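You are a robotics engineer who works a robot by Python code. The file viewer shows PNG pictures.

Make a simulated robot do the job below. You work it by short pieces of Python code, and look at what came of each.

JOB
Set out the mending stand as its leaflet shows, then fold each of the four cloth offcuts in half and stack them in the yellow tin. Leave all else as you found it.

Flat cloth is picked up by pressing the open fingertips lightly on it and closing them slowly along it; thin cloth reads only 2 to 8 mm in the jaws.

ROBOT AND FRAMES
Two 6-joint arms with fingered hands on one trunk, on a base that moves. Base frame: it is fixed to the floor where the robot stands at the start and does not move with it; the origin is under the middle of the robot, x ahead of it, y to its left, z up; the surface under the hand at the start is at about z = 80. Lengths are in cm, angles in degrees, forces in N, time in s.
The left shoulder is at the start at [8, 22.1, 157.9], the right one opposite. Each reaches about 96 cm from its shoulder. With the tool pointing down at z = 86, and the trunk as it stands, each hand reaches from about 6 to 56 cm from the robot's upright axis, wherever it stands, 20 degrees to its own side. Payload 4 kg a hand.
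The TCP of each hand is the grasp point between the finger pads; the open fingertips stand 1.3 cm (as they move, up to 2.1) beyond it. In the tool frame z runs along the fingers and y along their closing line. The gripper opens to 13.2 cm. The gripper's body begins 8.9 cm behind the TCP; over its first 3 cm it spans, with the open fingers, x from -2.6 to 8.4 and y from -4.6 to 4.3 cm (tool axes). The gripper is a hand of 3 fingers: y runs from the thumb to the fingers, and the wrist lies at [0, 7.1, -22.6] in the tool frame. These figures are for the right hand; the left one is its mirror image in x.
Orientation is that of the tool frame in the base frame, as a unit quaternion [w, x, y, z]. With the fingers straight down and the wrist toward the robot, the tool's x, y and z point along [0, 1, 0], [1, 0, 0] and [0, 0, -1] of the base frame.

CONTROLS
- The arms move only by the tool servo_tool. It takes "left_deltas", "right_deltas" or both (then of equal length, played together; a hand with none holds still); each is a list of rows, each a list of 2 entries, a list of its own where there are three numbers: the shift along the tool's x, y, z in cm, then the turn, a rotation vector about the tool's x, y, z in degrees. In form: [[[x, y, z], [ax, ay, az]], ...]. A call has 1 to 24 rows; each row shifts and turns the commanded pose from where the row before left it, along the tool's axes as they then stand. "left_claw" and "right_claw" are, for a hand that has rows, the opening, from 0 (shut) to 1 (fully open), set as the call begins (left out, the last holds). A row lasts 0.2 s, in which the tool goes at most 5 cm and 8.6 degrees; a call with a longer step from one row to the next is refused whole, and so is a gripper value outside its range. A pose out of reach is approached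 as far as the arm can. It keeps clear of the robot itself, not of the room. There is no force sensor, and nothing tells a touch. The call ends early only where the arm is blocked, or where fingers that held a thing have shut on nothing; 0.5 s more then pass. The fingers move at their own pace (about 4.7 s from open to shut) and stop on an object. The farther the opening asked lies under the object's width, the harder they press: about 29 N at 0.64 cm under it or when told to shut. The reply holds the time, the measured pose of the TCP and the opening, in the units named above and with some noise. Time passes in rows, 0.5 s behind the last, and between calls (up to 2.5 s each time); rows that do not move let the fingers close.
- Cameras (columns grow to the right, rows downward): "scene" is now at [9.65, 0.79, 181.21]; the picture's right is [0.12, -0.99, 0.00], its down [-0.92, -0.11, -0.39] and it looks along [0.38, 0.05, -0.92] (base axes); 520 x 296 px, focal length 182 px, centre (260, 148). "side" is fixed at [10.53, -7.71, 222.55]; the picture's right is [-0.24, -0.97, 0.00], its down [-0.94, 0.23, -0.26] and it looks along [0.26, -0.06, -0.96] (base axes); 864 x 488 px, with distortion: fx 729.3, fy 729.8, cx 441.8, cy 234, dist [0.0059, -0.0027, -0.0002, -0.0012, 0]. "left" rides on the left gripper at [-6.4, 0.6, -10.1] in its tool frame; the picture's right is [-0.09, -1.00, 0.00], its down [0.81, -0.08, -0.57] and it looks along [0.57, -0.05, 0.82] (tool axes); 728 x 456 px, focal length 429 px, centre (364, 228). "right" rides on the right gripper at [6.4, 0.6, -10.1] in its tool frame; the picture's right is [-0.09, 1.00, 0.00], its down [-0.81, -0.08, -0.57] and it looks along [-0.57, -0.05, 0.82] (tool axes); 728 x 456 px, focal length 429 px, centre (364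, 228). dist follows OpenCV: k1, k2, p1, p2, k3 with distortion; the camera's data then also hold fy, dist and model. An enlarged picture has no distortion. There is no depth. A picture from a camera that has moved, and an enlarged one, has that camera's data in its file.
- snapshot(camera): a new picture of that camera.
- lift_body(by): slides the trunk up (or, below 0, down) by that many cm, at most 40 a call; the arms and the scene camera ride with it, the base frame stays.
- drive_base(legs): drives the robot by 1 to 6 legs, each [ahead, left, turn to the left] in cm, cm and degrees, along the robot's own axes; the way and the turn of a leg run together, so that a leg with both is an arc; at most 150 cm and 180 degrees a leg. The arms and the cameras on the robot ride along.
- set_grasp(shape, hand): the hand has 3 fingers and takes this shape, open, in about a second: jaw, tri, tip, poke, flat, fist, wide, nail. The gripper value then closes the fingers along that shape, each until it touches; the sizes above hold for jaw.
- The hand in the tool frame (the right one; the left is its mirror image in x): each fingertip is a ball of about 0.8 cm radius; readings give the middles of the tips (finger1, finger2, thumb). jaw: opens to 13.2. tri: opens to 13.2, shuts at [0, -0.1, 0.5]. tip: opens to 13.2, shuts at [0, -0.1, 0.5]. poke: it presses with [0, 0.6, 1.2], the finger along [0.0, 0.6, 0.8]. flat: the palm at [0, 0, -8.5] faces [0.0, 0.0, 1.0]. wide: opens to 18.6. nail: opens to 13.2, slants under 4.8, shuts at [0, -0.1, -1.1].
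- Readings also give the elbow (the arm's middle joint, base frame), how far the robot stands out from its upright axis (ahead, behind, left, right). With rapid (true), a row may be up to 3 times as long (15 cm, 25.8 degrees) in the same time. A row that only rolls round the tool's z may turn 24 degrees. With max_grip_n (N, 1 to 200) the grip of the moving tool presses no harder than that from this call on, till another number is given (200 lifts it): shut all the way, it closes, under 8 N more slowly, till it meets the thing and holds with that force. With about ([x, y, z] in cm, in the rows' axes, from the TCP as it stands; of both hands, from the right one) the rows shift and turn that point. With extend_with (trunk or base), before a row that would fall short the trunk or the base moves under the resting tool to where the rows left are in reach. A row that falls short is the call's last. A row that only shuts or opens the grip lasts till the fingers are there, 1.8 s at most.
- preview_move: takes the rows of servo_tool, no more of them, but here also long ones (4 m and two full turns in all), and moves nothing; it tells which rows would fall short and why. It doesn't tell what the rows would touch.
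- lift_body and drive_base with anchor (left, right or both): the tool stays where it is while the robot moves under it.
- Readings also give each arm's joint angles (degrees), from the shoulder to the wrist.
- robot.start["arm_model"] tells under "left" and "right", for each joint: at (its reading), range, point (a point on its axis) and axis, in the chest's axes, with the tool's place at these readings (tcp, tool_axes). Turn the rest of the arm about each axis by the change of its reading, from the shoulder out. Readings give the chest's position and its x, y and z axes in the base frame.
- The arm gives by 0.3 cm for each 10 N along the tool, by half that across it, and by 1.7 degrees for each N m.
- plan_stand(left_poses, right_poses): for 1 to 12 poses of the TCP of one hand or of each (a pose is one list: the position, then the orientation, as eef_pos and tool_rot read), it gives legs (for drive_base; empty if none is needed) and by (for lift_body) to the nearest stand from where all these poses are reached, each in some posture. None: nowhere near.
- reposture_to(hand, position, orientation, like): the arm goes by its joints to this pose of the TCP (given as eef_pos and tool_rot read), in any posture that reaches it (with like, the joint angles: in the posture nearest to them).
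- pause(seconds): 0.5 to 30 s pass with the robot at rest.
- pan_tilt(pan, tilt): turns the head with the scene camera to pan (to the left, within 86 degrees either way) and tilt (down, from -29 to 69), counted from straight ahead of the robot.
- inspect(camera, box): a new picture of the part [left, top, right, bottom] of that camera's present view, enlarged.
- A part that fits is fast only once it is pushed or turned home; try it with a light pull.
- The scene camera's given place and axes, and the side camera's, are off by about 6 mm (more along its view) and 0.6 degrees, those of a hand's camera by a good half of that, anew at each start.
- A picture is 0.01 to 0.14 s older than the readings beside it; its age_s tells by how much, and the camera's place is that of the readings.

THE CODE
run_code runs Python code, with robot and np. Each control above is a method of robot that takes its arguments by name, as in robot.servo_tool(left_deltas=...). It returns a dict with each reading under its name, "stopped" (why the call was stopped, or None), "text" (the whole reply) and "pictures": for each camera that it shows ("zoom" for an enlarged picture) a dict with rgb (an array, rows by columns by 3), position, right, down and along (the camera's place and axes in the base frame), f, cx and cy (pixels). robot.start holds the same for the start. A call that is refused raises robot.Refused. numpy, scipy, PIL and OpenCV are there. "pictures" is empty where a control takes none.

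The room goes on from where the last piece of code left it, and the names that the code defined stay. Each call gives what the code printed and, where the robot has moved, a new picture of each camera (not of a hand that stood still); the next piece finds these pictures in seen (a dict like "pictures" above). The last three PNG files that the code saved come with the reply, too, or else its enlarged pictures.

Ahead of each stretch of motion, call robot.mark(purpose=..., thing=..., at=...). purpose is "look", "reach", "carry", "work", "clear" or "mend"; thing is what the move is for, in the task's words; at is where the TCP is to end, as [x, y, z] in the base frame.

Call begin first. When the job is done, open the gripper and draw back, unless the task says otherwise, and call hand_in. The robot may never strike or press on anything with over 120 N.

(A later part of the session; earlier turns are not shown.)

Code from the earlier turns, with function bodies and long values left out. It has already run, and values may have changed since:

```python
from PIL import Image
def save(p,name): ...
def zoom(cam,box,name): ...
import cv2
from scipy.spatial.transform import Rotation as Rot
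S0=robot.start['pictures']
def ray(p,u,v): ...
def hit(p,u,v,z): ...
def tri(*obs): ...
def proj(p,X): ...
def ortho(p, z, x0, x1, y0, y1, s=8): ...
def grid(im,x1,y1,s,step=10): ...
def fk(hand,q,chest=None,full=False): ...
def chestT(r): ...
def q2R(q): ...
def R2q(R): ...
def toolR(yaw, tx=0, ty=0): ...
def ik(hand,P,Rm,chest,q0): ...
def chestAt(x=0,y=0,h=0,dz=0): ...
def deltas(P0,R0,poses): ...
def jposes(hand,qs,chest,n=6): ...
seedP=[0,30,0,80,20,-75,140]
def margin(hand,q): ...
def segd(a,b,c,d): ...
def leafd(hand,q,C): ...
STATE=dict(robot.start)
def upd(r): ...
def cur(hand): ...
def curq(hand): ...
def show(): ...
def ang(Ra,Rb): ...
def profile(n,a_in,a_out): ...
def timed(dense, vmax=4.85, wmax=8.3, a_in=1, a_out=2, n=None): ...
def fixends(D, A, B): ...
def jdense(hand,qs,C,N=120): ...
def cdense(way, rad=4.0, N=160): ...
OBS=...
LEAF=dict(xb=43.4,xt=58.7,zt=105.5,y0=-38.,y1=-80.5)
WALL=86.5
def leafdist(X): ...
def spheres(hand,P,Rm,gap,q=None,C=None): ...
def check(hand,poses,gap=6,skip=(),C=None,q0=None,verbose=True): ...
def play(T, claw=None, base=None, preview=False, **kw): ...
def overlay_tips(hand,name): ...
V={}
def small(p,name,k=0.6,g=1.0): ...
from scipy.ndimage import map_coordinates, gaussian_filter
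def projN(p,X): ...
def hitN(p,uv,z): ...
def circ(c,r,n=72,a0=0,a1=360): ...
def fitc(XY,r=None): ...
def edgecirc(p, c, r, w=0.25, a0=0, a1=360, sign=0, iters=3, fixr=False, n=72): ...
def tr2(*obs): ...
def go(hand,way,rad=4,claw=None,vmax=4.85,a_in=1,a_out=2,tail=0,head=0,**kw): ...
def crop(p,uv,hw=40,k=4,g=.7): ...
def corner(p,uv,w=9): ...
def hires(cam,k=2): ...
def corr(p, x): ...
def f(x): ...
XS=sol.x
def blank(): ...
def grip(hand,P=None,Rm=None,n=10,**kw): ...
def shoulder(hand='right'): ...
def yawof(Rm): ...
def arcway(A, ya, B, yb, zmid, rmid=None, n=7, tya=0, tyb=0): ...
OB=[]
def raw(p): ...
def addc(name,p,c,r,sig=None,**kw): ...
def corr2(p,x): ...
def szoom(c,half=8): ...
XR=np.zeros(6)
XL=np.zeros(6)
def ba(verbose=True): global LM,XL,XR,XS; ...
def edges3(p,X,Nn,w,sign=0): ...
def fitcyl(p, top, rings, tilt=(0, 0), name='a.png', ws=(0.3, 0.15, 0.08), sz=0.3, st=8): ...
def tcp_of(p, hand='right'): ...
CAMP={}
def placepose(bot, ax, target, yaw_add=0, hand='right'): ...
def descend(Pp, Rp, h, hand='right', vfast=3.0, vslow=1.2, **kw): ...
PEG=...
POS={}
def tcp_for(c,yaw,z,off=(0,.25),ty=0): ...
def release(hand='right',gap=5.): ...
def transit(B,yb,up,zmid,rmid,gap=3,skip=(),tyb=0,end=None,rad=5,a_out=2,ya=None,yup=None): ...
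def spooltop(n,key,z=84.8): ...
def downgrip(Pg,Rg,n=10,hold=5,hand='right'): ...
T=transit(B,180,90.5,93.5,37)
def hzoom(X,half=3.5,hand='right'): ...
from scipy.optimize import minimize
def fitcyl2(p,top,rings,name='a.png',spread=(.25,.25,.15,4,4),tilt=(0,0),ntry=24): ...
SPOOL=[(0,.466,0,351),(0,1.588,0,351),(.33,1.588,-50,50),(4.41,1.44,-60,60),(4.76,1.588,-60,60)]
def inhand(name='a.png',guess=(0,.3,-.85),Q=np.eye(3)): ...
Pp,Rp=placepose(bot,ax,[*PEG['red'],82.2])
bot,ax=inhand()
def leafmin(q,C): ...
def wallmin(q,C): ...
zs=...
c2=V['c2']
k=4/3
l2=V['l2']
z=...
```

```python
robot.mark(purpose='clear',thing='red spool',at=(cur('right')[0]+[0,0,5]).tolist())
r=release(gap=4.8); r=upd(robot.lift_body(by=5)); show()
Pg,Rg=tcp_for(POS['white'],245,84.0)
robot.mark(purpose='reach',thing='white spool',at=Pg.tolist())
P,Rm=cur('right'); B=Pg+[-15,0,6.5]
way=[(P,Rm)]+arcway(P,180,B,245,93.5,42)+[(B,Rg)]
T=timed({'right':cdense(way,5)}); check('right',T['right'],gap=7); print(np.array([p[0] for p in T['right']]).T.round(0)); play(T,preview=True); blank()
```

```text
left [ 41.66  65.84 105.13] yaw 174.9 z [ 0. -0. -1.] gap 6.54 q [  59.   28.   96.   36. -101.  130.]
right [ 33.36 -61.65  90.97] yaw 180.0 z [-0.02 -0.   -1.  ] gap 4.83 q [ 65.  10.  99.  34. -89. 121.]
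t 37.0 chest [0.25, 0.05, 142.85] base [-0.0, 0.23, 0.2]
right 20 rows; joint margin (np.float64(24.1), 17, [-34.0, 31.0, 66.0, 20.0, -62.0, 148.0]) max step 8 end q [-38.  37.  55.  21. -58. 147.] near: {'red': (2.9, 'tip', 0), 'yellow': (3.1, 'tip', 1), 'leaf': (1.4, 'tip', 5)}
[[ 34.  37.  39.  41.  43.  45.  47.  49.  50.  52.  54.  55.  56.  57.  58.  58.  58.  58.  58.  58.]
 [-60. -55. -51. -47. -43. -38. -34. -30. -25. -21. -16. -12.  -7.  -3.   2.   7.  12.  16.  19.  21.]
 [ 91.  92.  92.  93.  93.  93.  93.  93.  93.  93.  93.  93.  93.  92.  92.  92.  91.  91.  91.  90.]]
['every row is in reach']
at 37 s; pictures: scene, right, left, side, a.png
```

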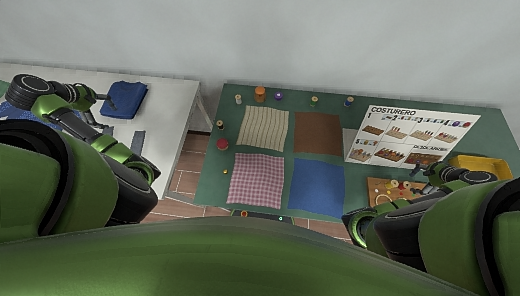

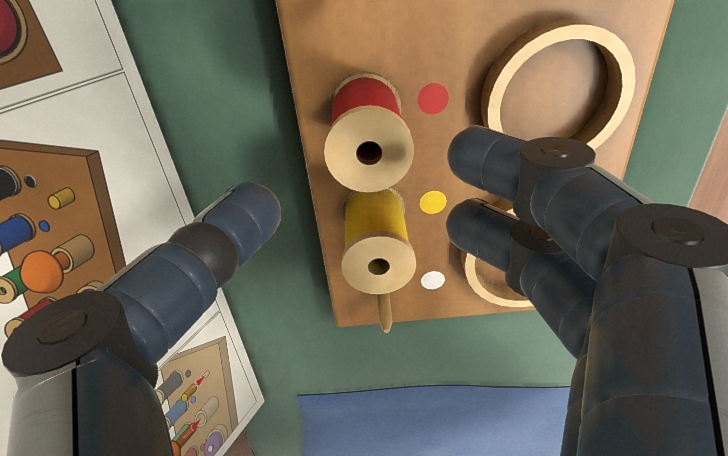

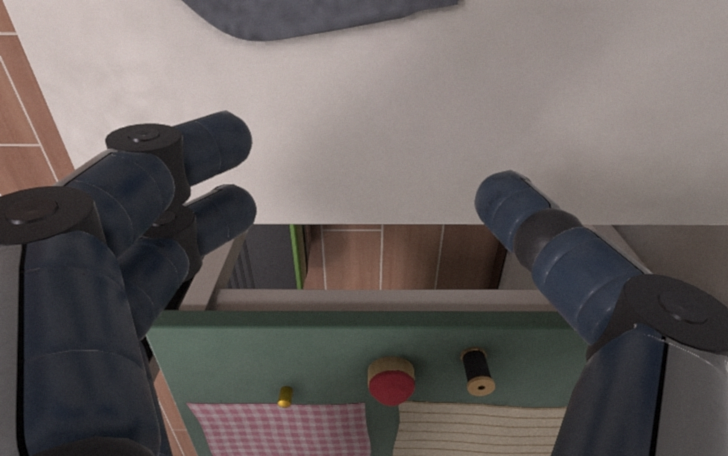

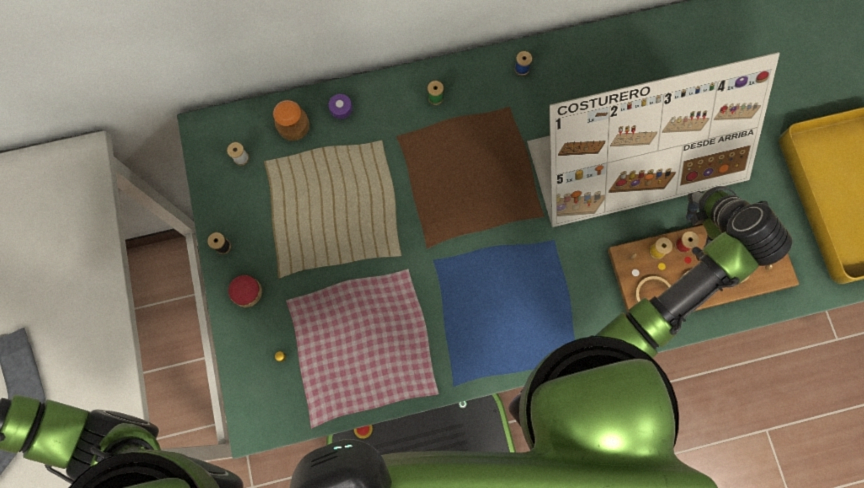

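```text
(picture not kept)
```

```python
V['r8']=hires('right',3); p=corr2(V['r8'],XR); sz=szoom([28,-62,82],16)
addc('rdot',p,[29.9,-61.6,82.1],.7);addc('ydot',p,[29.9,-56.2,82.1],.7);addc('wdot',p,[29.9,-50.8,82.1],.7);addc('wdot',sz,[29.9,-50.8,82.1],.7,sig=.8)
addc('ringB',p,[24.7,-61.45,83.2],2.55,sign=1);addc('ringB',sz,[24.7,-61.45,83.2],2.55,sign=1,sig=.8)
addc('red_on',p,[32.9,-61.6,86.85],.467,w=.2,sign=1);addc('red_on',sz,[32.9,-61.6,86.85],.467,w=.2,sign=1,sig=.8)
addc('yel_on',p,[32.9,-56.2,86.85],.467,w=.2,sign=1);addc('yel_on',sz,[32.9,-56.2,86.85],.467,w=.2,sign=1,sig=.8)
OB.append(('k5',V['r8'],corner(V['r8'],(298*3,395*3)),2.5))
OB.append(('redtop',raw(V['s_red']),projN(V['s_red'],edgecirc(V['s_red'],POS['red'],.467,w=.2,sign=1)[0]),1.5))
ba()
print('leaflet foot',hit(corr(V['r8'],XR),263*3,403*3,80.1))
sd=corr(S0['side'],XS); print('leaflet top',[hit(sd,550.5,105,z) for z in(105,106)],hit(sd,552.5,226,80.1),hit(sd,750,181,80.1),[hit(sd,779,54,z) for z in(105,106)],'table back',hit(sd,178,115,80.05),hit(sd,660,4,80.05))
way=[(P,Rm)]+arcway(P,180,B,245,93.5,36)+[(B,Rg)]
T=timed({'right':cdense(way,5)}); check('right',T['right'],gap=7); blank()
```

```text
rdot right [ 29.89 -61.58  82.1 ] 0.701 1.0
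ydot right [ 29.9  -56.16  82.1 ] 0.697 1.0
wdot right [ 29.91 -50.76  82.1 ] 0.698 1.0
wdot side [ 29.97 -50.85  82.1 ] 0.7 1.0
ringB right [ 24.64 -61.25  83.2 ] 2.548 0.76
ringB side [ 24.67 -61.3   83.2 ] 2.603 0.38
red_on right [ 32.95 -61.47  86.85] 0.474 1.0
red_on side [ 33.01 -61.59  86.85] 0.462 1.0
yel_on right [ 32.99 -56.14  86.85] 0.471 1.0
yel_on side [ 33.06 -56.3   86.85] 0.461 1.0
XR [ 0.01 -0.07 -0.05 -0.02  0.16  0.18] +- [0.08 0.14 0.18 0.12 0.12 0.11]
XS [-0.05  0.12 -0.23 -0.44 -0.33  0.  ]
{'k0': [71.01, -36.49, 80.06], 'k1': [70.16, -11.52, 80.03], 'k2': [44.9, -12.12, 80.05], 'k3': [45.77, -37.05, 80.04], 'k4': [42.43, -12.81, 80.04], 'k5': [40.65, -37.72, 80.03], 'k6': [41.85, -7.63, 80.02], 'k7': [16.19, 17.19, 80.05], 'rdot': [29.92, -61.61, 82.13], 'red_on': [32.97, -61.53, 86.94], 'redtop': [31.35, 27.37, 84.79], 'ringA': [24.74, -52.81, 83.3], 'ringB': [24.65, -61.27, 83.19], 'wdot': [29.94, -50.81, 82.15], 'wtip': [32.91, -50.82, 85.74], 'ydot': [29.93, -56.21, 82.16], 'yel_on': [33.01, -56.23, 86.95], 'ytip': [32.94, -56.22, 85.75], 'ytop': [20.91, 21.22, 84.8]}
worst [(0.3, 'k6', 'side'), (0.3, 'ringA', 'side'), (0.3, 'ringB', 'side'), (0.3, 'ytip', 'side')]
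leaflet foot [ 43.55 -37.13  80.1 ]
leaflet top [array([ 58.9 , -38.44, 105.  ]), array([ 58.49, -38.18, 106.  ])] [ 43.48 -38.04  80.1 ] [ 42.98 -80.13  80.1 ] [array([ 58.58, -80.63, 105.  ]), array([ 58.17, -80.01, 106.  ])] table back [85.87 32.13 80.05] [ 86.59 -75.01  80.05]
right 20 rows; joint margin (np.float64(23.1), 6, [26.0, -9.0, 124.0, 31.0, -88.0, 133.0]) max step 9 end q [-38.  37.  55.  21. -58. 147.] near: {'red': (3.0, 'tip', 0), 'yellow': (3.1, 'tip', 1)}
at 37 s; pictures: a.png
```

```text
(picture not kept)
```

```python
LEAF.update(xb=43.4,xt=58.5,zt=105.8,y0=-37.8); WALL=86.2
r=play(T,claw={'right':7/13.2}); show()
if not r['stopped']:
    r=upd(robot.drive_base(legs=[[15,0,0]])); show(); print(r['text'][:200])
    c=spooltop('white','r9'); small(V['r9'],'a.png',1,.7)
```

```text
left [ 41.64  65.93 105.12] yaw 174.9 z [ 0. -0. -1.] gap 6.54 q [  59.   28.   96.   36. -102.  130.]
right [58.22 21.03 90.28] yaw 244.9 z [-0. -0. -1.] gap 6.95 q [-38.  36.  57.  20. -58. 148.]
t 42.0 chest [0.34, 0.33, 142.85] base [-0.0, 0.23, 0.2]
STOPPED: stopped in leg 1: the robot was blocked (the scanner: something stands in the base's way); the commanded pose is now the measured one
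left [ 46.56  65.93 105.14] yaw 174.9 z [ 0. -0. -1.] gap 6.54 q [  59.   28.   96.   36. -102.  131.]
right [63.1  21.   90.31] yaw 244.9 z [-0. -0. -1.] gap 6.95 q [-38.  36.  58.  20. -58. 148.]
t 45.5 chest [5.26, 0.32, 142.85] base [5.09, 0.04, 0.2]
time_s: 45.5
left_eef_pos: [46.56, 65.93, 105.14]
left_tool_rot: [0.001, -0.675, 0.738, -0.001]
left_finger_gap: 6.54
left_shape: jaw
left_fingertips: [[-1.16, 4.1, 0.49], [1.14, 4.03, 0.51], [0.01, -
white hole [73.04 20.67 84.8 ] 0.416 0.6 rim [72.99 20.62 84.8 ] 1.568 0.62 side said [73.09 20.75 84.8 ]
at 46 s; pictures: scene, right, left, side, a.png
```

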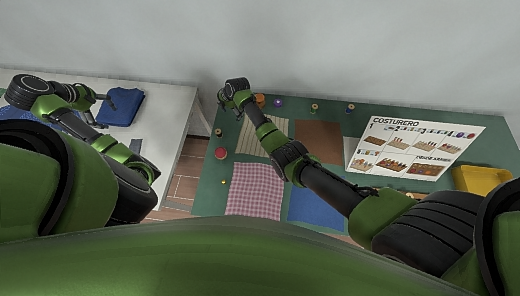

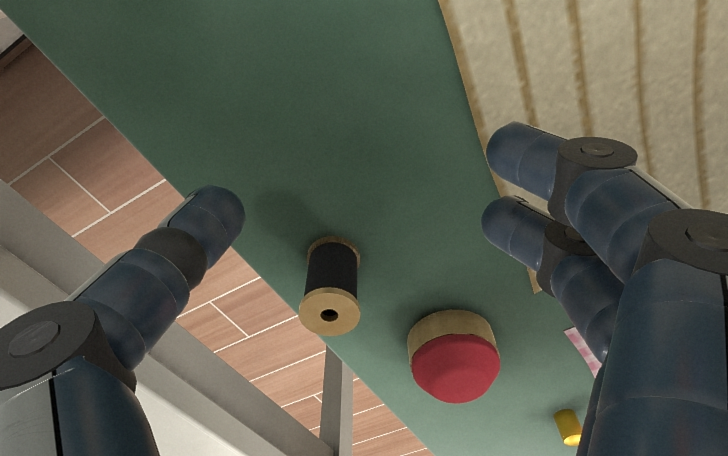

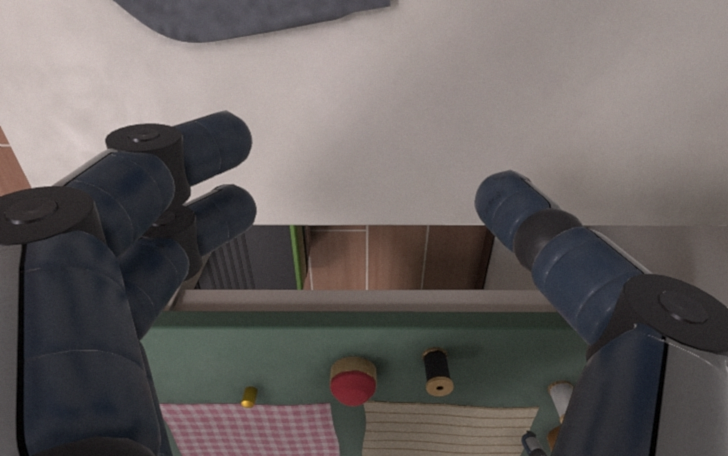

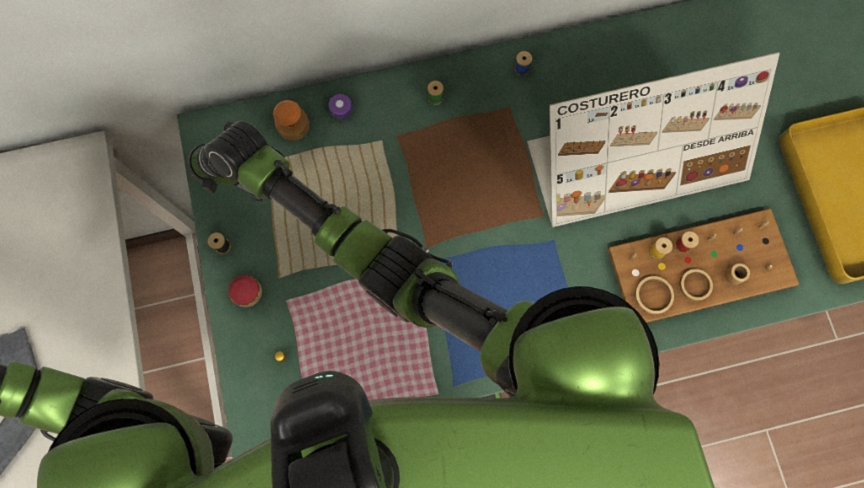

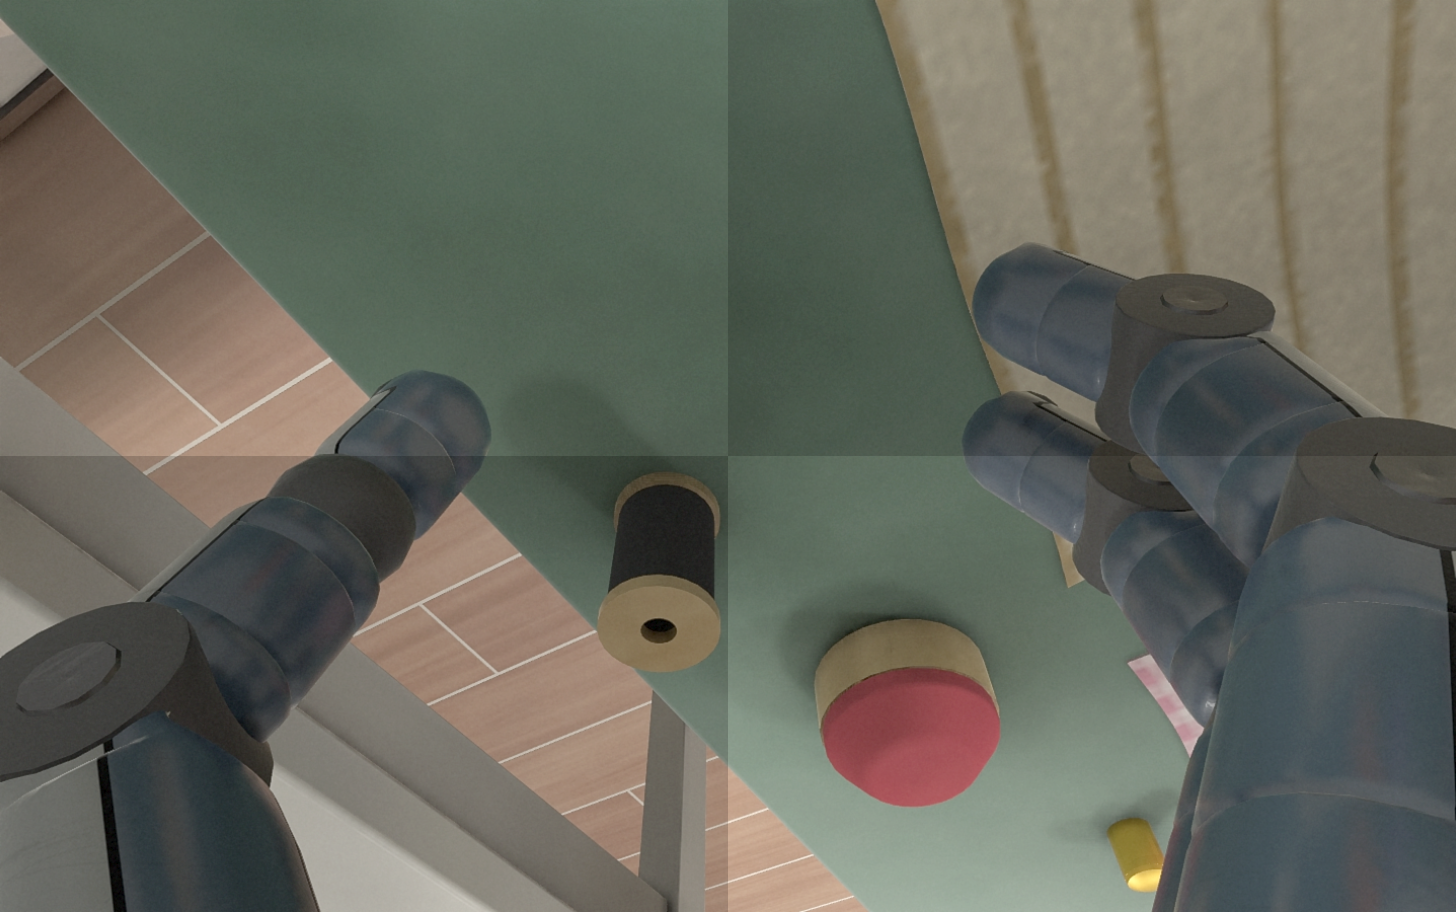

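```python
OB[:]=[o for o in OB if o[0]!='whitetop']
print(STATE['stands out'])
for dz in (-15,-20,-24,-28):
      print('dz',dz); C=chestAt(x=4.7,y=.2,dz=dz)
      for ty in (0,12,24):
       for n,xy,zs,yaws in [('white',POS['white'],(84,),range(240,280,10)),('mush',(77.5,9),(88.5,),range(230,260,10)),('tape',(79,-1),(81.8,),range(220,250,10)),('blue',POS['blue'],(84,),(178,184,190,200,210,220)),('pegW',PEG['white'],(86,93),(180,)),('pegB',PEG['blue'],(86,93),(180,))]:
        out=[]
        for yaw in yaws:
            ms=[]
            for z in zs:
                q,e=ik('right',np.array([*xy[:2],z]),toolR(yaw,0,ty),C,seedP)
                ms.append(margin('right',q) if e<.05 else -e)
            if min(ms)>0: out.append('%d:%d'%(yaw,min(ms))+('(L%.1f W%.1f)'%(leafmin(q,C),wallmin(q,C)) if n=='blue' else ''))
        print(' ',ty if n=='white' else '',n,*out,end=' |')
       print()
```

```text
[66.0, 29.0, 75.0, 32.0]
dz -15
  0 white |   mush |   tape |   blue 178:18(L2.6 W1.8) 184:10(L3.4 W1.8) |   pegW 180:21 |   pegB 180:21 |
  12 white |   mush 230:25 240:29 250:27 |   tape |   blue 178:6(L2.6 W1.7) 184:18(L1.9 W1.9) 190:29(L1.3 W2.1) 200:32(L0.6 W2.3) 210:30(L0.4 W2.7) 220:26(L0.9 W2.6) |   pegW 180:20 |   pegB 180:29 |
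  24 white |   mush 230:15 240:35 250:42 |   tape 230:26 240:31 |   blue 184:5(L3.7 W2.0) 190:18(L2.7 W2.1) 200:39(L1.2 W2.5) 210:44(L-0.5 W3.0) 220:44(L-1.9 W3.4) |   pegW 180:17 |   pegB 180:34 |
dz -20
  0 white |   mush 230:27 240:26 250:10 |   tape 220:25 230:16 |   blue 178:13(L-0.8 W1.8) 184:22(L-0.7 W1.8) 190:31(L-0.5 W1.8) 200:33(L0.1 W2.0) 210:25(L1.2 W2.1) |   pegW 180:13 |   pegB 180:16 |
  12 white |   mush 230:22 240:36 250:43 |   tape 220:20 230:37 240:37 |   blue 178:7(L0.9 W1.7) 184:16(L0.3 W1.9) 190:25(L-0.2 W2.1) 200:40(L-1.2 W2.3) 210:46(L-1.6 W2.7) 220:44(L-1.6 W2.6) |   pegW 180:14 |   pegB 180:23 |
  24 white 240:11 250:27 260:31 270:32 |   mush 230:17 240:33 250:48 |   tape 220:11 230:31 240:48 |   blue 184:9(L3.2 W2.0) 190:20(L2.3 W2.1) 200:37(L0.9 W2.5) 210:53(L-0.7 W3.0) 220:56(L-2.3 W3.4) |   pegW 180:10 |   pegB 180:32 |
dz -24
  0 white |   mush 230:24 240:36 250:32 |   tape 220:24 230:36 240:30 |   blue 178:11(L-2.4 W1.8) 184:19(L-2.5 W1.8) 190:27(L-2.3 W1.8) 200:39(L-1.8 W2.0) 210:39(L-1.0 W2.1) 220:32(L0.1 W1.1) |   pegW 180:7 |   pegB 180:11 |
  12 white 240:24 250:28 260:26 270:21 |   mush 230:21 240:34 250:46 |   tape 220:19 230:34 240:47 |   blue 178:7(L0.4 W1.7) 184:16(L-0.2 W1.9) 190:24(L-0.8 W2.1) 200:37(L-1.8 W2.3) 210:50(L-2.7 W2.7) 220:49(L-3.2 W2.6) |   pegW 180:9 |   pegB 180:18 |
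  24 white 240:17 250:35 260:43 270:44 |   mush 230:18 240:33 250:46 |   tape 220:13 230:30 240:46 |   blue 178:2(L3.9 W1.7) 184:11(L3.2 W2.0) 190:20(L2.4 W2.1) 200:36(L0.9 W2.5) 210:50(L-0.6 W3.0) 220:56(L-2.1 W3.4) |   pegW 180:5 |   pegB 180:26 |
dz -28
  0 white 240:24 250:10 |   mush 230:21 240:33 250:40 |   tape 220:21 230:33 240:41 |   blue 178:9(L-3.2 W1.8) 184:17(L-3.5 W1.8) 190:24(L-3.4 W1.8) 200:35(L-2.9 W2.0) 210:43(L-2.5 W2.1) 220:39(L-2.0 W1.1) |   pegW 180:1 |   pegB 180:7 |
  12 white 240:22 250:36 260:38 270:35 |   mush 230:20 240:32 250:43 |   tape 220:18 230:31 240:44 |   blue 178:7(L0.4 W1.7) 184:15(L-0.2 W1.9) 190:23(L-0.8 W2.1) 200:35(L-2.0 W2.3) 210:47(L-3.1 W2.7) 220:43(L-4.0 W2.6) |   pegW 180:6 |   pegB 180:13 |
  24 white 240:18 250:34 260:48 270:52 |   mush 230:19 240:32 250:45 |   tape 220:15 230:30 240:44 |   blue 178:5(L4.0 W1.7) 184:13(L3.4 W2.0) 190:21(L2.6 W2.1) 200:35(L1.1 W2.5) 210:48(L-0.5 W3.0) 220:50(L-2.1 W3.4) |   pegW 180:1 |   pegB 180:21 |
at 46 s; pictures: none, as the robot has not moved
```

```python
r=upd(robot.lift_body(by=-9,anchor='right')); show()
def grasp_pose(c,yaw,zc,ty=0,off=(0,.25),tipz=.5):
    # ball middles at height zc on the axis through c
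    Rm=toolR(yaw,0,ty); return np.r_[c[:2],zc]-Rm@np.array([off[0],off[1],tipz]),Rm
Pg,Rg=grasp_pose(POS['white'],250,83.4,12); print(Pg)
T=timed({'right':cdense([cur('right'),(Pg+[0,0,6],Rg)])},vmax=4); check('right',T['right'],gap=7); rr=play(T,preview=True)
if 'every row' in rr['text']:
    r=play(T); show(); c=spooltop('white','r10'); small(V['r10'],'a.png',1,.7)
```

```text
left [46.57 65.91 96.14] yaw 174.9 z [ 0. -0. -1.] gap 6.54 q [  59.   28.   96.   36. -102.  130.]
right [63.14 20.96 90.36] yaw 244.9 z [-0. -0. -1.] gap 6.95 q [-38.  37.  70.  18. -72. 153.]
t 47.6 chest [5.24, 0.3, 133.9] base [5.09, 0.04, 0.2]
[73.08 21.02 83.89]
right 4 rows; joint margin (np.float64(22.7), 0, [-37.0, 40.0, 65.0, 18.0, -69.0, 149.0]) max step 9 end q [-35.  50.  45.  17. -56. 137.] near: {'white': (3.9, 'tip', 3)}
['every row is in reach']
left [46.52 65.9  96.16] yaw 174.9 z [ 0. -0. -1.] gap 6.54 q [  59.   28.   96.   36. -102.  130.]
right [73.05 21.05 89.87] yaw 249.8 z [ 0.19 -0.07 -0.98] gap 6.95 q [-36.  49.  48.  16. -58. 137.]
t 48.9 chest [5.28, 0.31, 133.9] base [5.09, 0.04, 0.2]
white hole [73.12 20.76 84.8 ] 0.464 1.0 rim [73.13 20.76 84.8 ] 1.594 1.0 side said [73.09 20.75 84.8 ]
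at 49 s; pictures: scene, right, left, side, a.png
```

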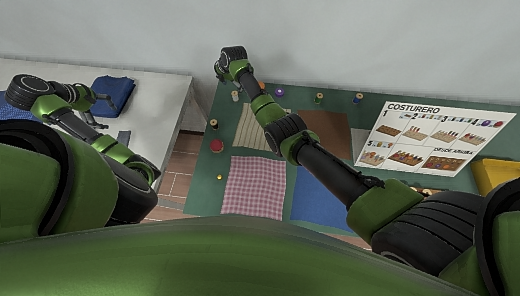

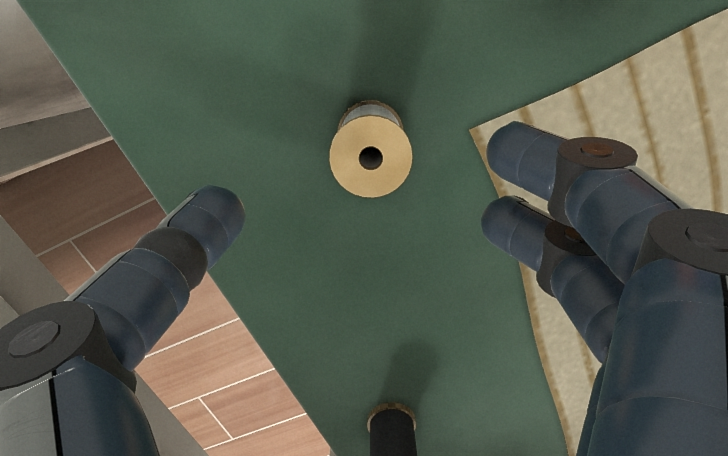

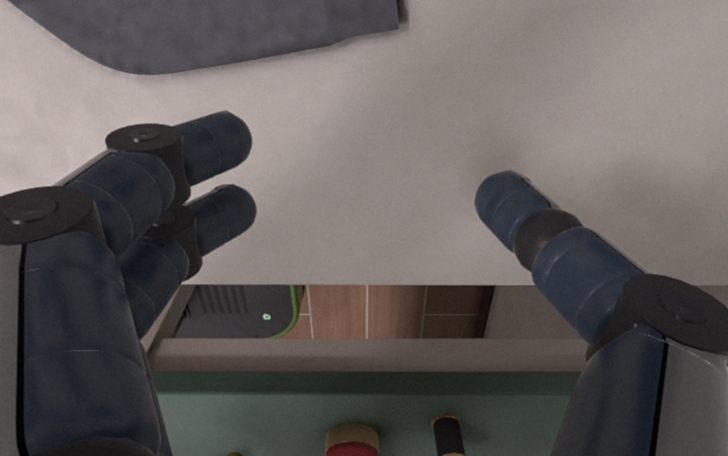

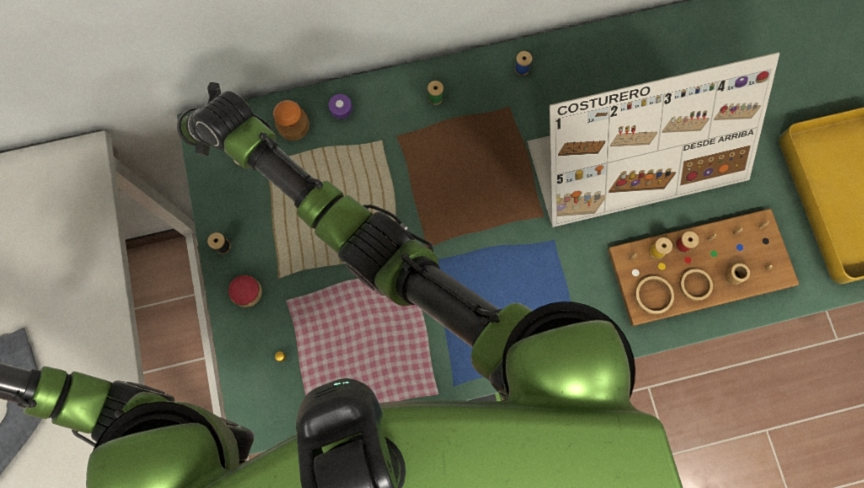

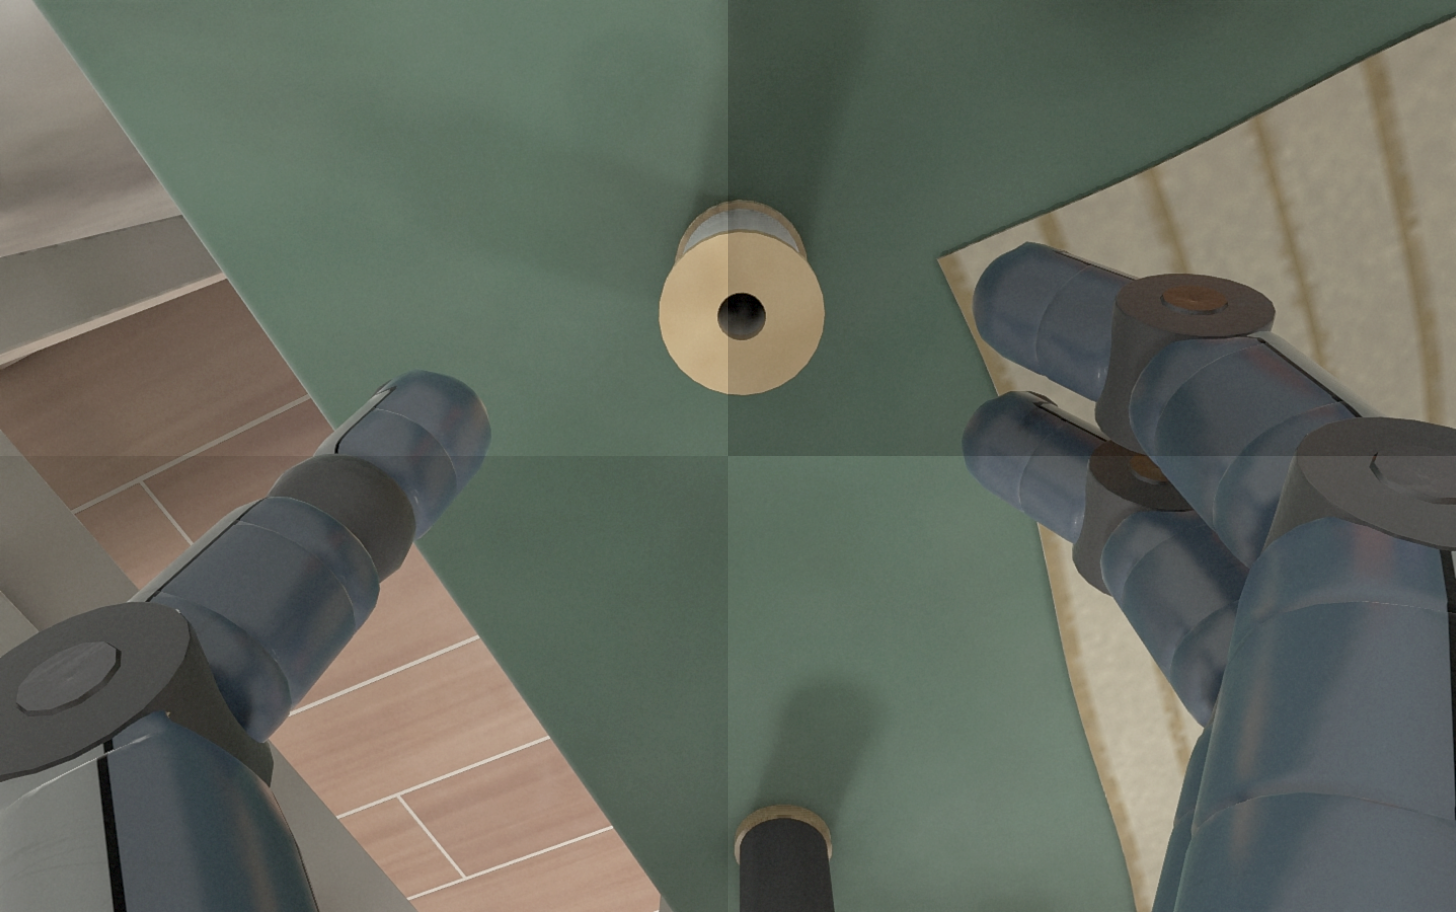

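```python
Pg,Rg=grasp_pose(c,250,83.45,12)
r=downgrip(Pg,Rg)
P,Rm=cur('right'); bot,ax=inhand(guess=Rm.T@(c-P))
del OBS['white']; OBS['mush']=(77.5,9,3.6,90.5); OBS['tape']=(79,-1,2.4,82.3); OBS['cushion']=(44.5,24.7,3.1,84.5); OBS['thimble']=(30.5,20.4,1,82.5)
_sph=spheres; HELD=None
def spheres(hand,P,Rm,gap,q=None,C=None):
    out=_sph(hand,P,Rm,gap,q,C)
    if HELD is not None and hand=='right': out.append(('held',P+Rm@HELD[0],HELD[1]))
    return out
HELD=(Rm.T@(bot+1.2*ax-P),1.8)
PEG['white']=np.array([32.94,-50.81])
def upright(bot,ax,target,yaw):
    P,Rm=cur('right'); return placepose(bot,ax,target,(yaw-yawof(Rm)+180)%360-180)
def carryway(bot,ax,pts):
    return [cur('right')]+[upright(bot,ax,p[:3],p[3]) for p in pts]
way=carryway(bot,ax,[(*bot[:2],86.5,250),(57,-5,87.5,228),(43,-30,88.5,198),(*PEG['white'],88.5,178)])
T=timed({'right':cdense(way,[4,15,15])}); check('right',T['right'],gap=3); rr=play(T,preview=True)
```

```text
left [46.53 65.9  96.16] yaw 174.9 z [ 0. -0. -1.] gap 6.54 q [  59.   28.   96.   36. -102.  130.]
right [73.13 21.03 83.97] yaw 249.8 z [ 0.2  -0.07 -0.98] gap 2.28 q [-36.  50.  34.  19. -46. 133.]
t 52.0 chest [5.28, 0.31, 133.9] base [5.09, 0.04, 0.2]
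[[1.28, 2.05, 0.58], [-1.24, 1.86, 0.47], [0.0, -2.12, 0.35]]
top [73.21 20.79 84.96] tilt [1.68 0.08] scores [np.float64(0.95), np.float64(0.95), np.float64(0.95), np.float64(0.94), np.float64(0.94), np.float64(0.94)]
top in tool [ 0.37  0.19 -0.94] bottom in tool [-0.69  0.08  3.7 ] bottom [73.21 20.93 80.2 ]
right 20 rows; joint margin (np.float64(3.9), 14, [22.0, -16.0, 143.0, 14.0, -89.0, 143.0]) max step 17 end q [ 59.  -9. 137.  26. -95. 128.] near: {'table': (2.0, 'held', 0), 'yellow': (2.9, 'held', 19)}
['every row is in reach']
at 52 s; pictures: scene, right, side, a.png
```

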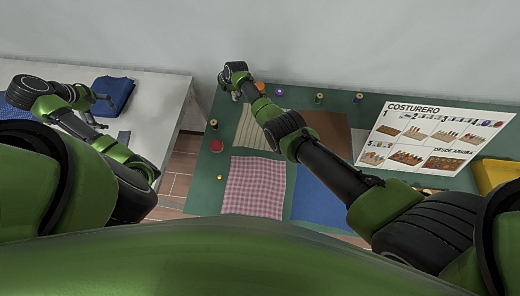

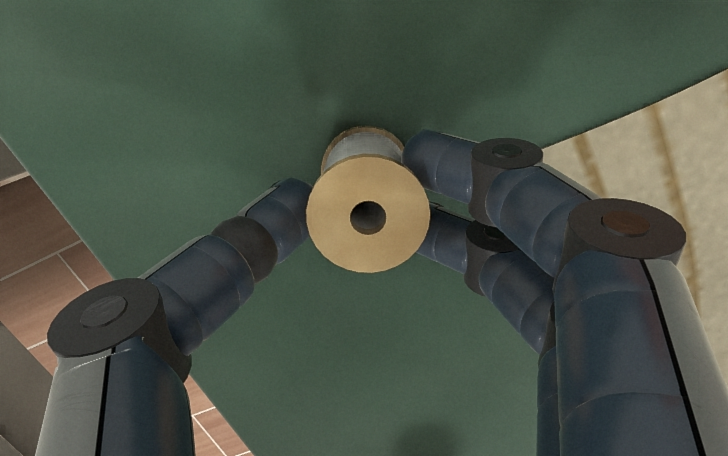

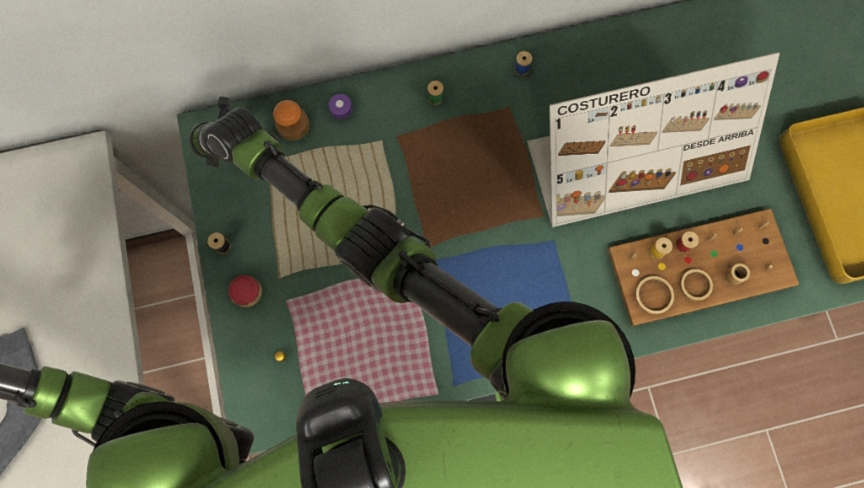

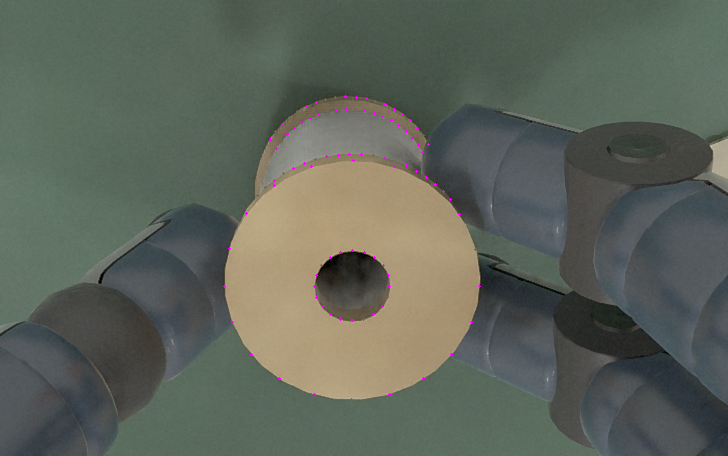

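```python
way=carryway(bot,ax,[(*bot[:2],86,250),(58,-8,87,226),(44,-39,88,190),(*PEG['white'],88.3,178)])
T=timed({'right':cdense(way,[4,15,10])},vmax=4.5); check('right',T['right'],gap=3); rr=play(T,preview=True)
robot.mark(purpose='carry',thing='white spool',at=upright(bot,ax,[*PEG['white'],82.2],178)[0].tolist())
gt=Rm.T@(bot+4.76*ax-P)
if 'every row' in rr['text']:
    r=play(T); show(); bot,ax=inhand(guess=gt)
    z=hzoom([31,PEG['white'][1],82.15],4); addc('wdot',z,[29.94,PEG['white'][1],82.15],.7)
```

```text
right 21 rows; joint margin (np.float64(9.2), 17, [42.0, -11.0, 138.0, 20.0, -91.0, 135.0]) max step 17 end q [ 59.  -9. 136.  26. -95. 128.] near: {'table': (1.8, 'held', 0), 'mush': (3.6, 'tip', 2), 'leaf': (2.0, 'tip', 15), 'yellow': (2.8, 'held', 20)}
['every row is in reach']
left [46.52 65.88 96.17] yaw 174.9 z [ 0. -0. -1.] gap 6.54 q [  59.   28.   96.   36. -101.  130.]
right [ 33.54 -50.9   92.11] yaw 178.4 z [-0.03 -0.23 -0.97] gap 2.32 q [ 59.  -9. 136.  26. -95. 127.]
t 57.5 chest [5.1, 0.11, 133.9] base [5.09, 0.04, 0.2]
top [ 33.32 -51.06  93.11] tilt [-0.38 -0.01] scores [np.float64(0.93), np.float64(0.93), np.float64(0.93), np.float64(0.93), np.float64(0.93), np.float64(0.93)]
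top in tool [ 0.39  0.24 -0.93] bottom in tool [-0.66  0.11  3.71] bottom [ 33.32 -51.09  88.35]
wdot right [ 29.97 -50.68  82.15] 0.82 0.44
at 57 s; pictures: scene, right, side, a.png
```

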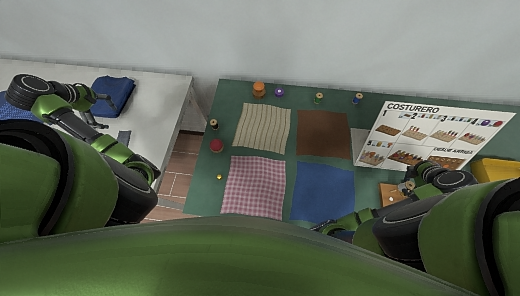

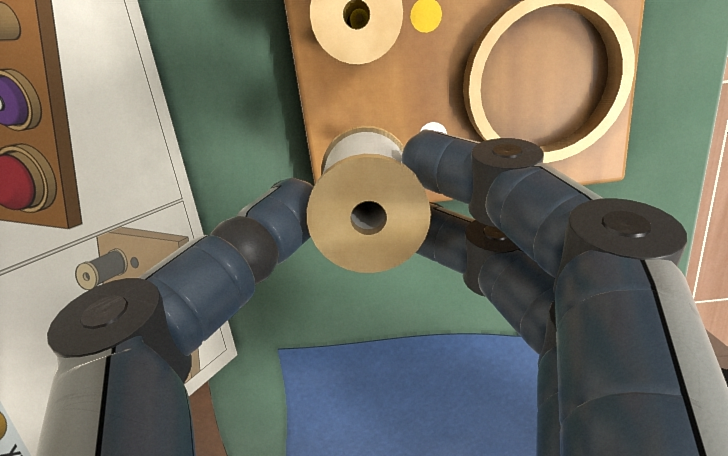

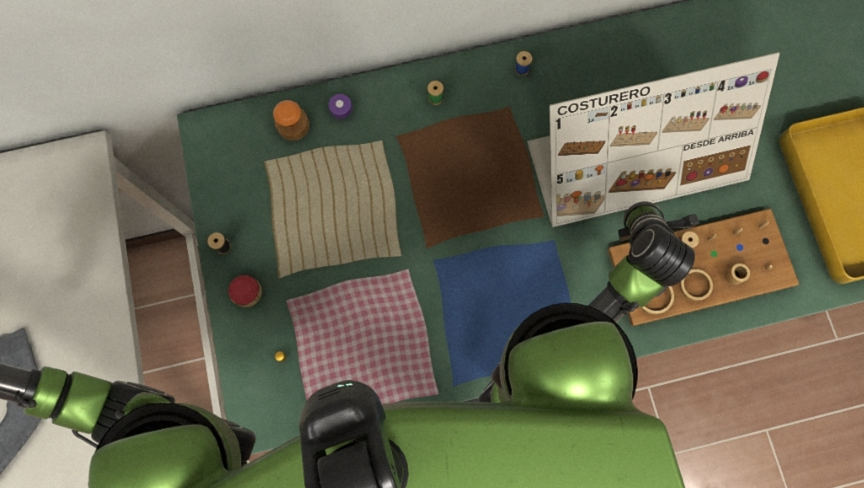

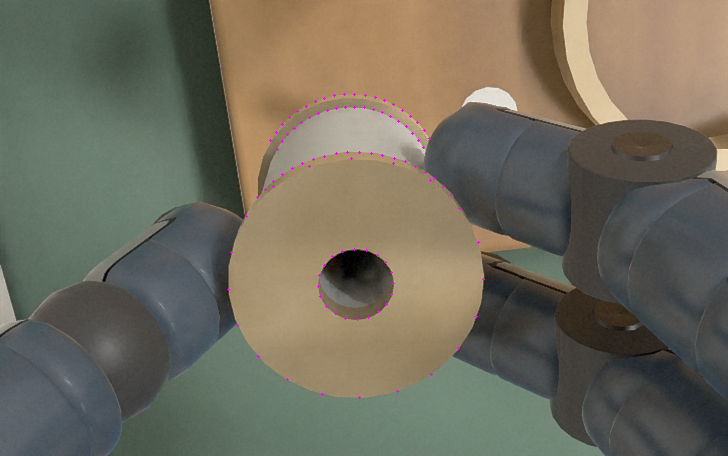

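```python
OB.pop()
CAMP['right']=np.array([6.4,.57,-10.07])
V['r11']=hires('right',2); p=corr2(V['r11'],XR); print(tcp_of(V['r11'])[0],cur('right')[0])
addc('ydot',p,[29.93,-56.2,82.15],.7); addc('yel_on',p,[33,-56.2,86.95],.467,w=.2,sign=1); addc('ringA',p,[24.74,-52.8,83.3],3.15,sign=1)
r=upd(robot.pause(seconds=.5)); show(); blank()
```

```text
[ 33.47 -50.9   92.11] [ 33.54 -50.9   92.11]
ydot right [ 29.94 -56.23  82.15] 0.698 0.83
yel_on right [ 33.03 -56.24  86.95] 0.469 0.89
ringA right [ 24.74 -52.82  83.3 ] 3.134 0.88
left [46.52 65.88 96.17] yaw 174.9 z [ 0. -0. -1.] gap 6.54 q [  59.   28.   96.   36. -101.  130.]
right [ 33.55 -50.87  92.07] yaw 178.4 z [-0.03 -0.23 -0.97] gap 2.32 q [ 59.  -9. 136.  26. -95. 127.]
t 58.0 chest [5.1, 0.11, 133.9] base [5.09, 0.04, 0.2]
at 58 s; pictures: scene, side, a.png
```

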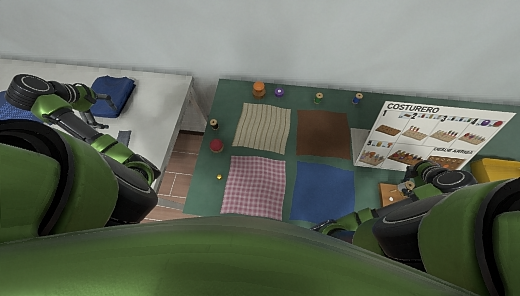

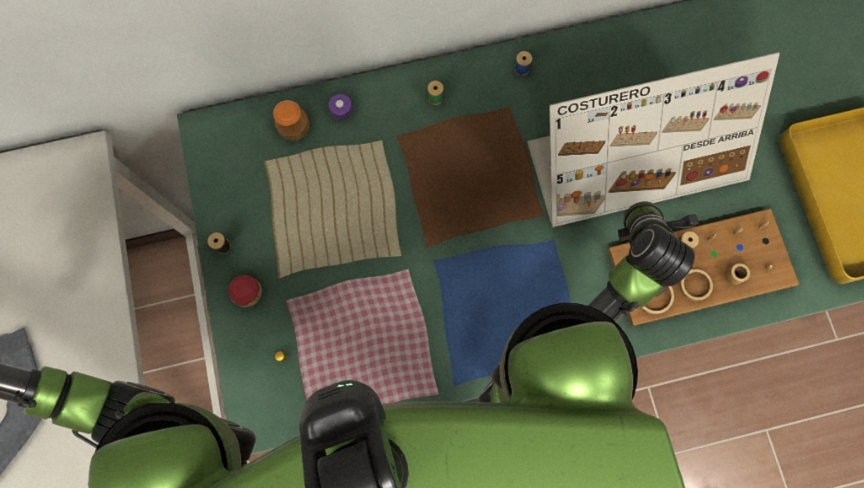

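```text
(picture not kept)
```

```python
Pp,Rp=placepose(bot,ax,[*PEG['white'],82.25]); r=descend(Pp,Rp,4.2); show()
bot,ax=inhand(guess=gt)
OBS['white']=(*PEG['white'],1.6,86.95); HELD=None
Pg,Rg=grasp_pose(POS['green'],220,83.5,0)
P,Rm=cur('right')
way=[(P,Rm),(P+[0,0,5.5],Rm),([41,-37,91.5],toolR(190,0,8)),([56,-25,91.5],toolR(205,0,4)),(Pg+[0,0,6],Rg)]
T=timed({'right':cdense(way,[4,8,12])},vmax=4.5); check('right',T['right'],gap=6); rr=play(T,preview=True)
```

```text
left [46.51 65.92 96.15] yaw 174.9 z [ 0. -0. -1.] gap 6.54 q [  59.   28.   96.   36. -101.  130.]
right [ 33.21 -50.55  86.04] yaw 178.5 z [-0.03 -0.22 -0.98] gap 2.24 q [ 60. -14. 130.  26. -85. 122.]
t 59.8 chest [5.09, 0.16, 133.9] base [5.09, 0.04, 0.2]
top [ 33.06 -51.12  87.11] tilt [3.08 1.22] scores [np.float64(0.91), np.float64(0.91), np.float64(0.91), np.float64(0.91), np.float64(0.91), np.float64(0.91)]
top in tool [ 0.79  0.17 -0.91] bottom in tool [-0.5   0.15  3.67] bottom [ 32.96 -50.86  82.36]
right 15 rows; joint margin (np.float64(7.5), 3, [40.0, -13.0, 139.0, 22.0, -92.0, 138.0]) max step 11 end q [  4.  36.  71.  27. -78. 137.] near: {'yellow': (3.3, 'tip', 0), 'white': (1.3, 'tip', 0), 'leaf': (2.1, 'cam', 7), 'green': (3.7, 'tip', 13), 'wall': (3.1, 'cam', 14)}
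['every row is in reach']
at 60 s; pictures: scene, right, side, a.png
```

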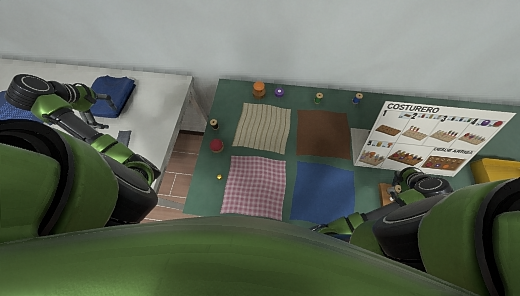

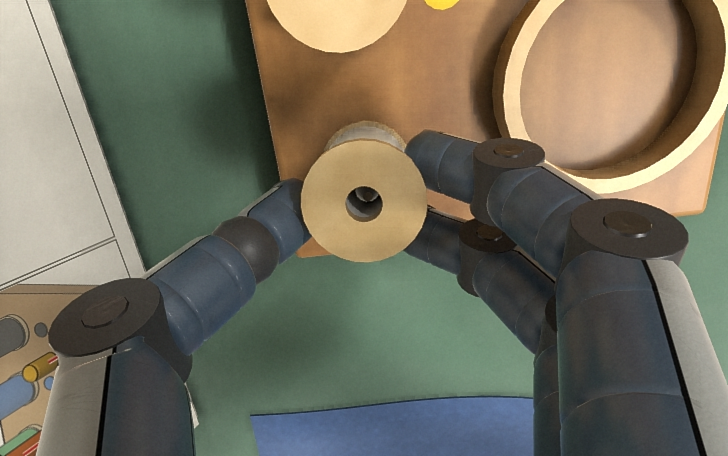

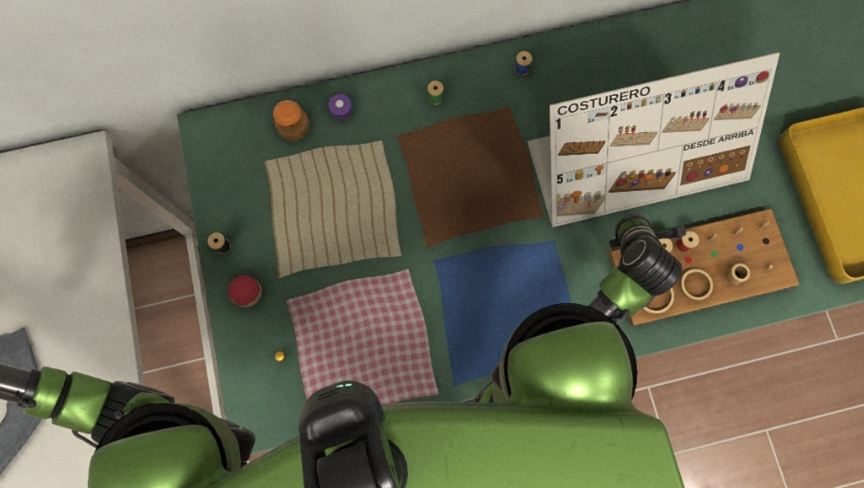

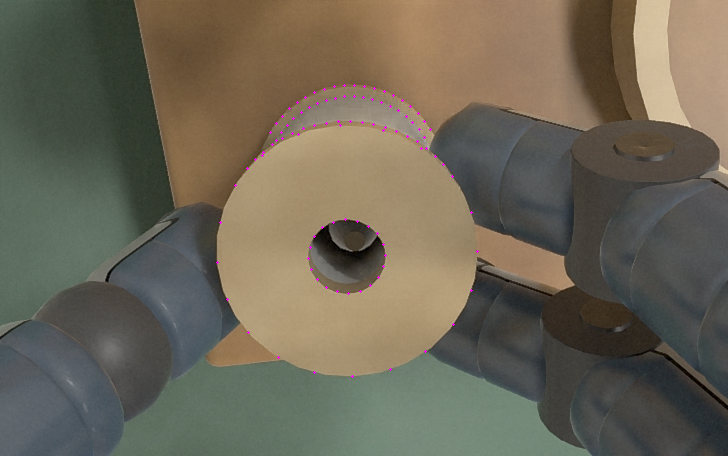

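```python
robot.mark(purpose='clear',thing='white spool',at=(cur('right')[0]+[0,0,5]).tolist())
r=release(gap=4.8)
P,Rm=cur('right')
way=[(P,Rm),(P+[0,0,5.5],Rm),([42,-34,91.5],toolR(192,0,6)),([57,-22,91.5],toolR(208,0,3)),(Pg+[0,0,6],Rg)]
T=timed({'right':cdense(way,[4,8,12])},vmax=4.5); check('right',T['right'],gap=6)
robot.mark(purpose='reach',thing='green spool',at=Pg.tolist())
r=play(T,claw={'right':7/13.2}); show(); c=spooltop('green','r12'); 
sz=szoom([28,-62,82],16); save(sz,'a.png')
for n,y in(('wdot',-50.81),('ydot',-56.21),('rdot',-61.61),('g',-67),('b',-72.4),('k',-77.8)): print(n,edgecirc(sz,[29.92,y,82.15],.7)[:2])
for n in('white','yellow','red'): print(n,edgecirc(sz,[*PEG[n],86.95],.467,w=.25,sign=1)[:2])
```

```text
right 16 rows; joint margin (np.float64(7.0), 4, [34.0, -13.0, 140.0, 21.0, -92.0, 142.0]) max step 11 end q [  4.  36.  71.  27. -78. 137.] near: {'yellow': (3.2, 'tip', 0), 'white': (1.3, 'tip', 0), 'leaf': (3.9, 'cam', 8), 'green': (3.8, 'tip', 14), 'wall': (3.1, 'cam', 15)}
left [46.52 65.9  96.16] yaw 174.9 z [ 0. -0. -1.] gap 6.54 q [  59.   28.   96.   37. -102.  130.]
right [ 76.74 -21.68  90.27] yaw 219.8 z [ 0.  0. -1.] gap 6.92 q [  4.  35.  74.  27. -79. 138.]
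t 65.9 chest [5.28, 0.15, 133.9] base [5.09, 0.04, 0.2]
green hole [ 76.66 -21.75  84.8 ] 0.465 1.0 rim [ 76.67 -21.75  84.8 ] 1.593 0.94 side said [ 76.56 -21.71  84.8 ]
wdot (array([ 30.03, -50.95,  82.15]), np.float64(0.7001341067681138))
ydot (array([ 29.99, -56.34,  82.15]), np.float64(0.6952406863798393))
rdot (array([ 29.95, -61.73,  82.15]), np.float64(0.6946755273578764))
g (array([ 29.9 , -67.12,  82.15]), np.float64(0.6898333856000265))
b (array([ 29.86, -72.52,  82.15]), np.float64(0.693642005146998))
k (array([ 29.82, -77.92,  82.15]), np.float64(0.6920694538669948))
white (array([ 33.03, -51.04,  86.95]), np.float64(0.4627289139550365))
yellow (array([ 33.07, -56.37,  86.95]), np.float64(0.46122104056861174))
red (array([ 33.  , -61.67,  86.95]), np.float64(0.460482998038195))
at 66 s; pictures: scene, right, side, a.png
```

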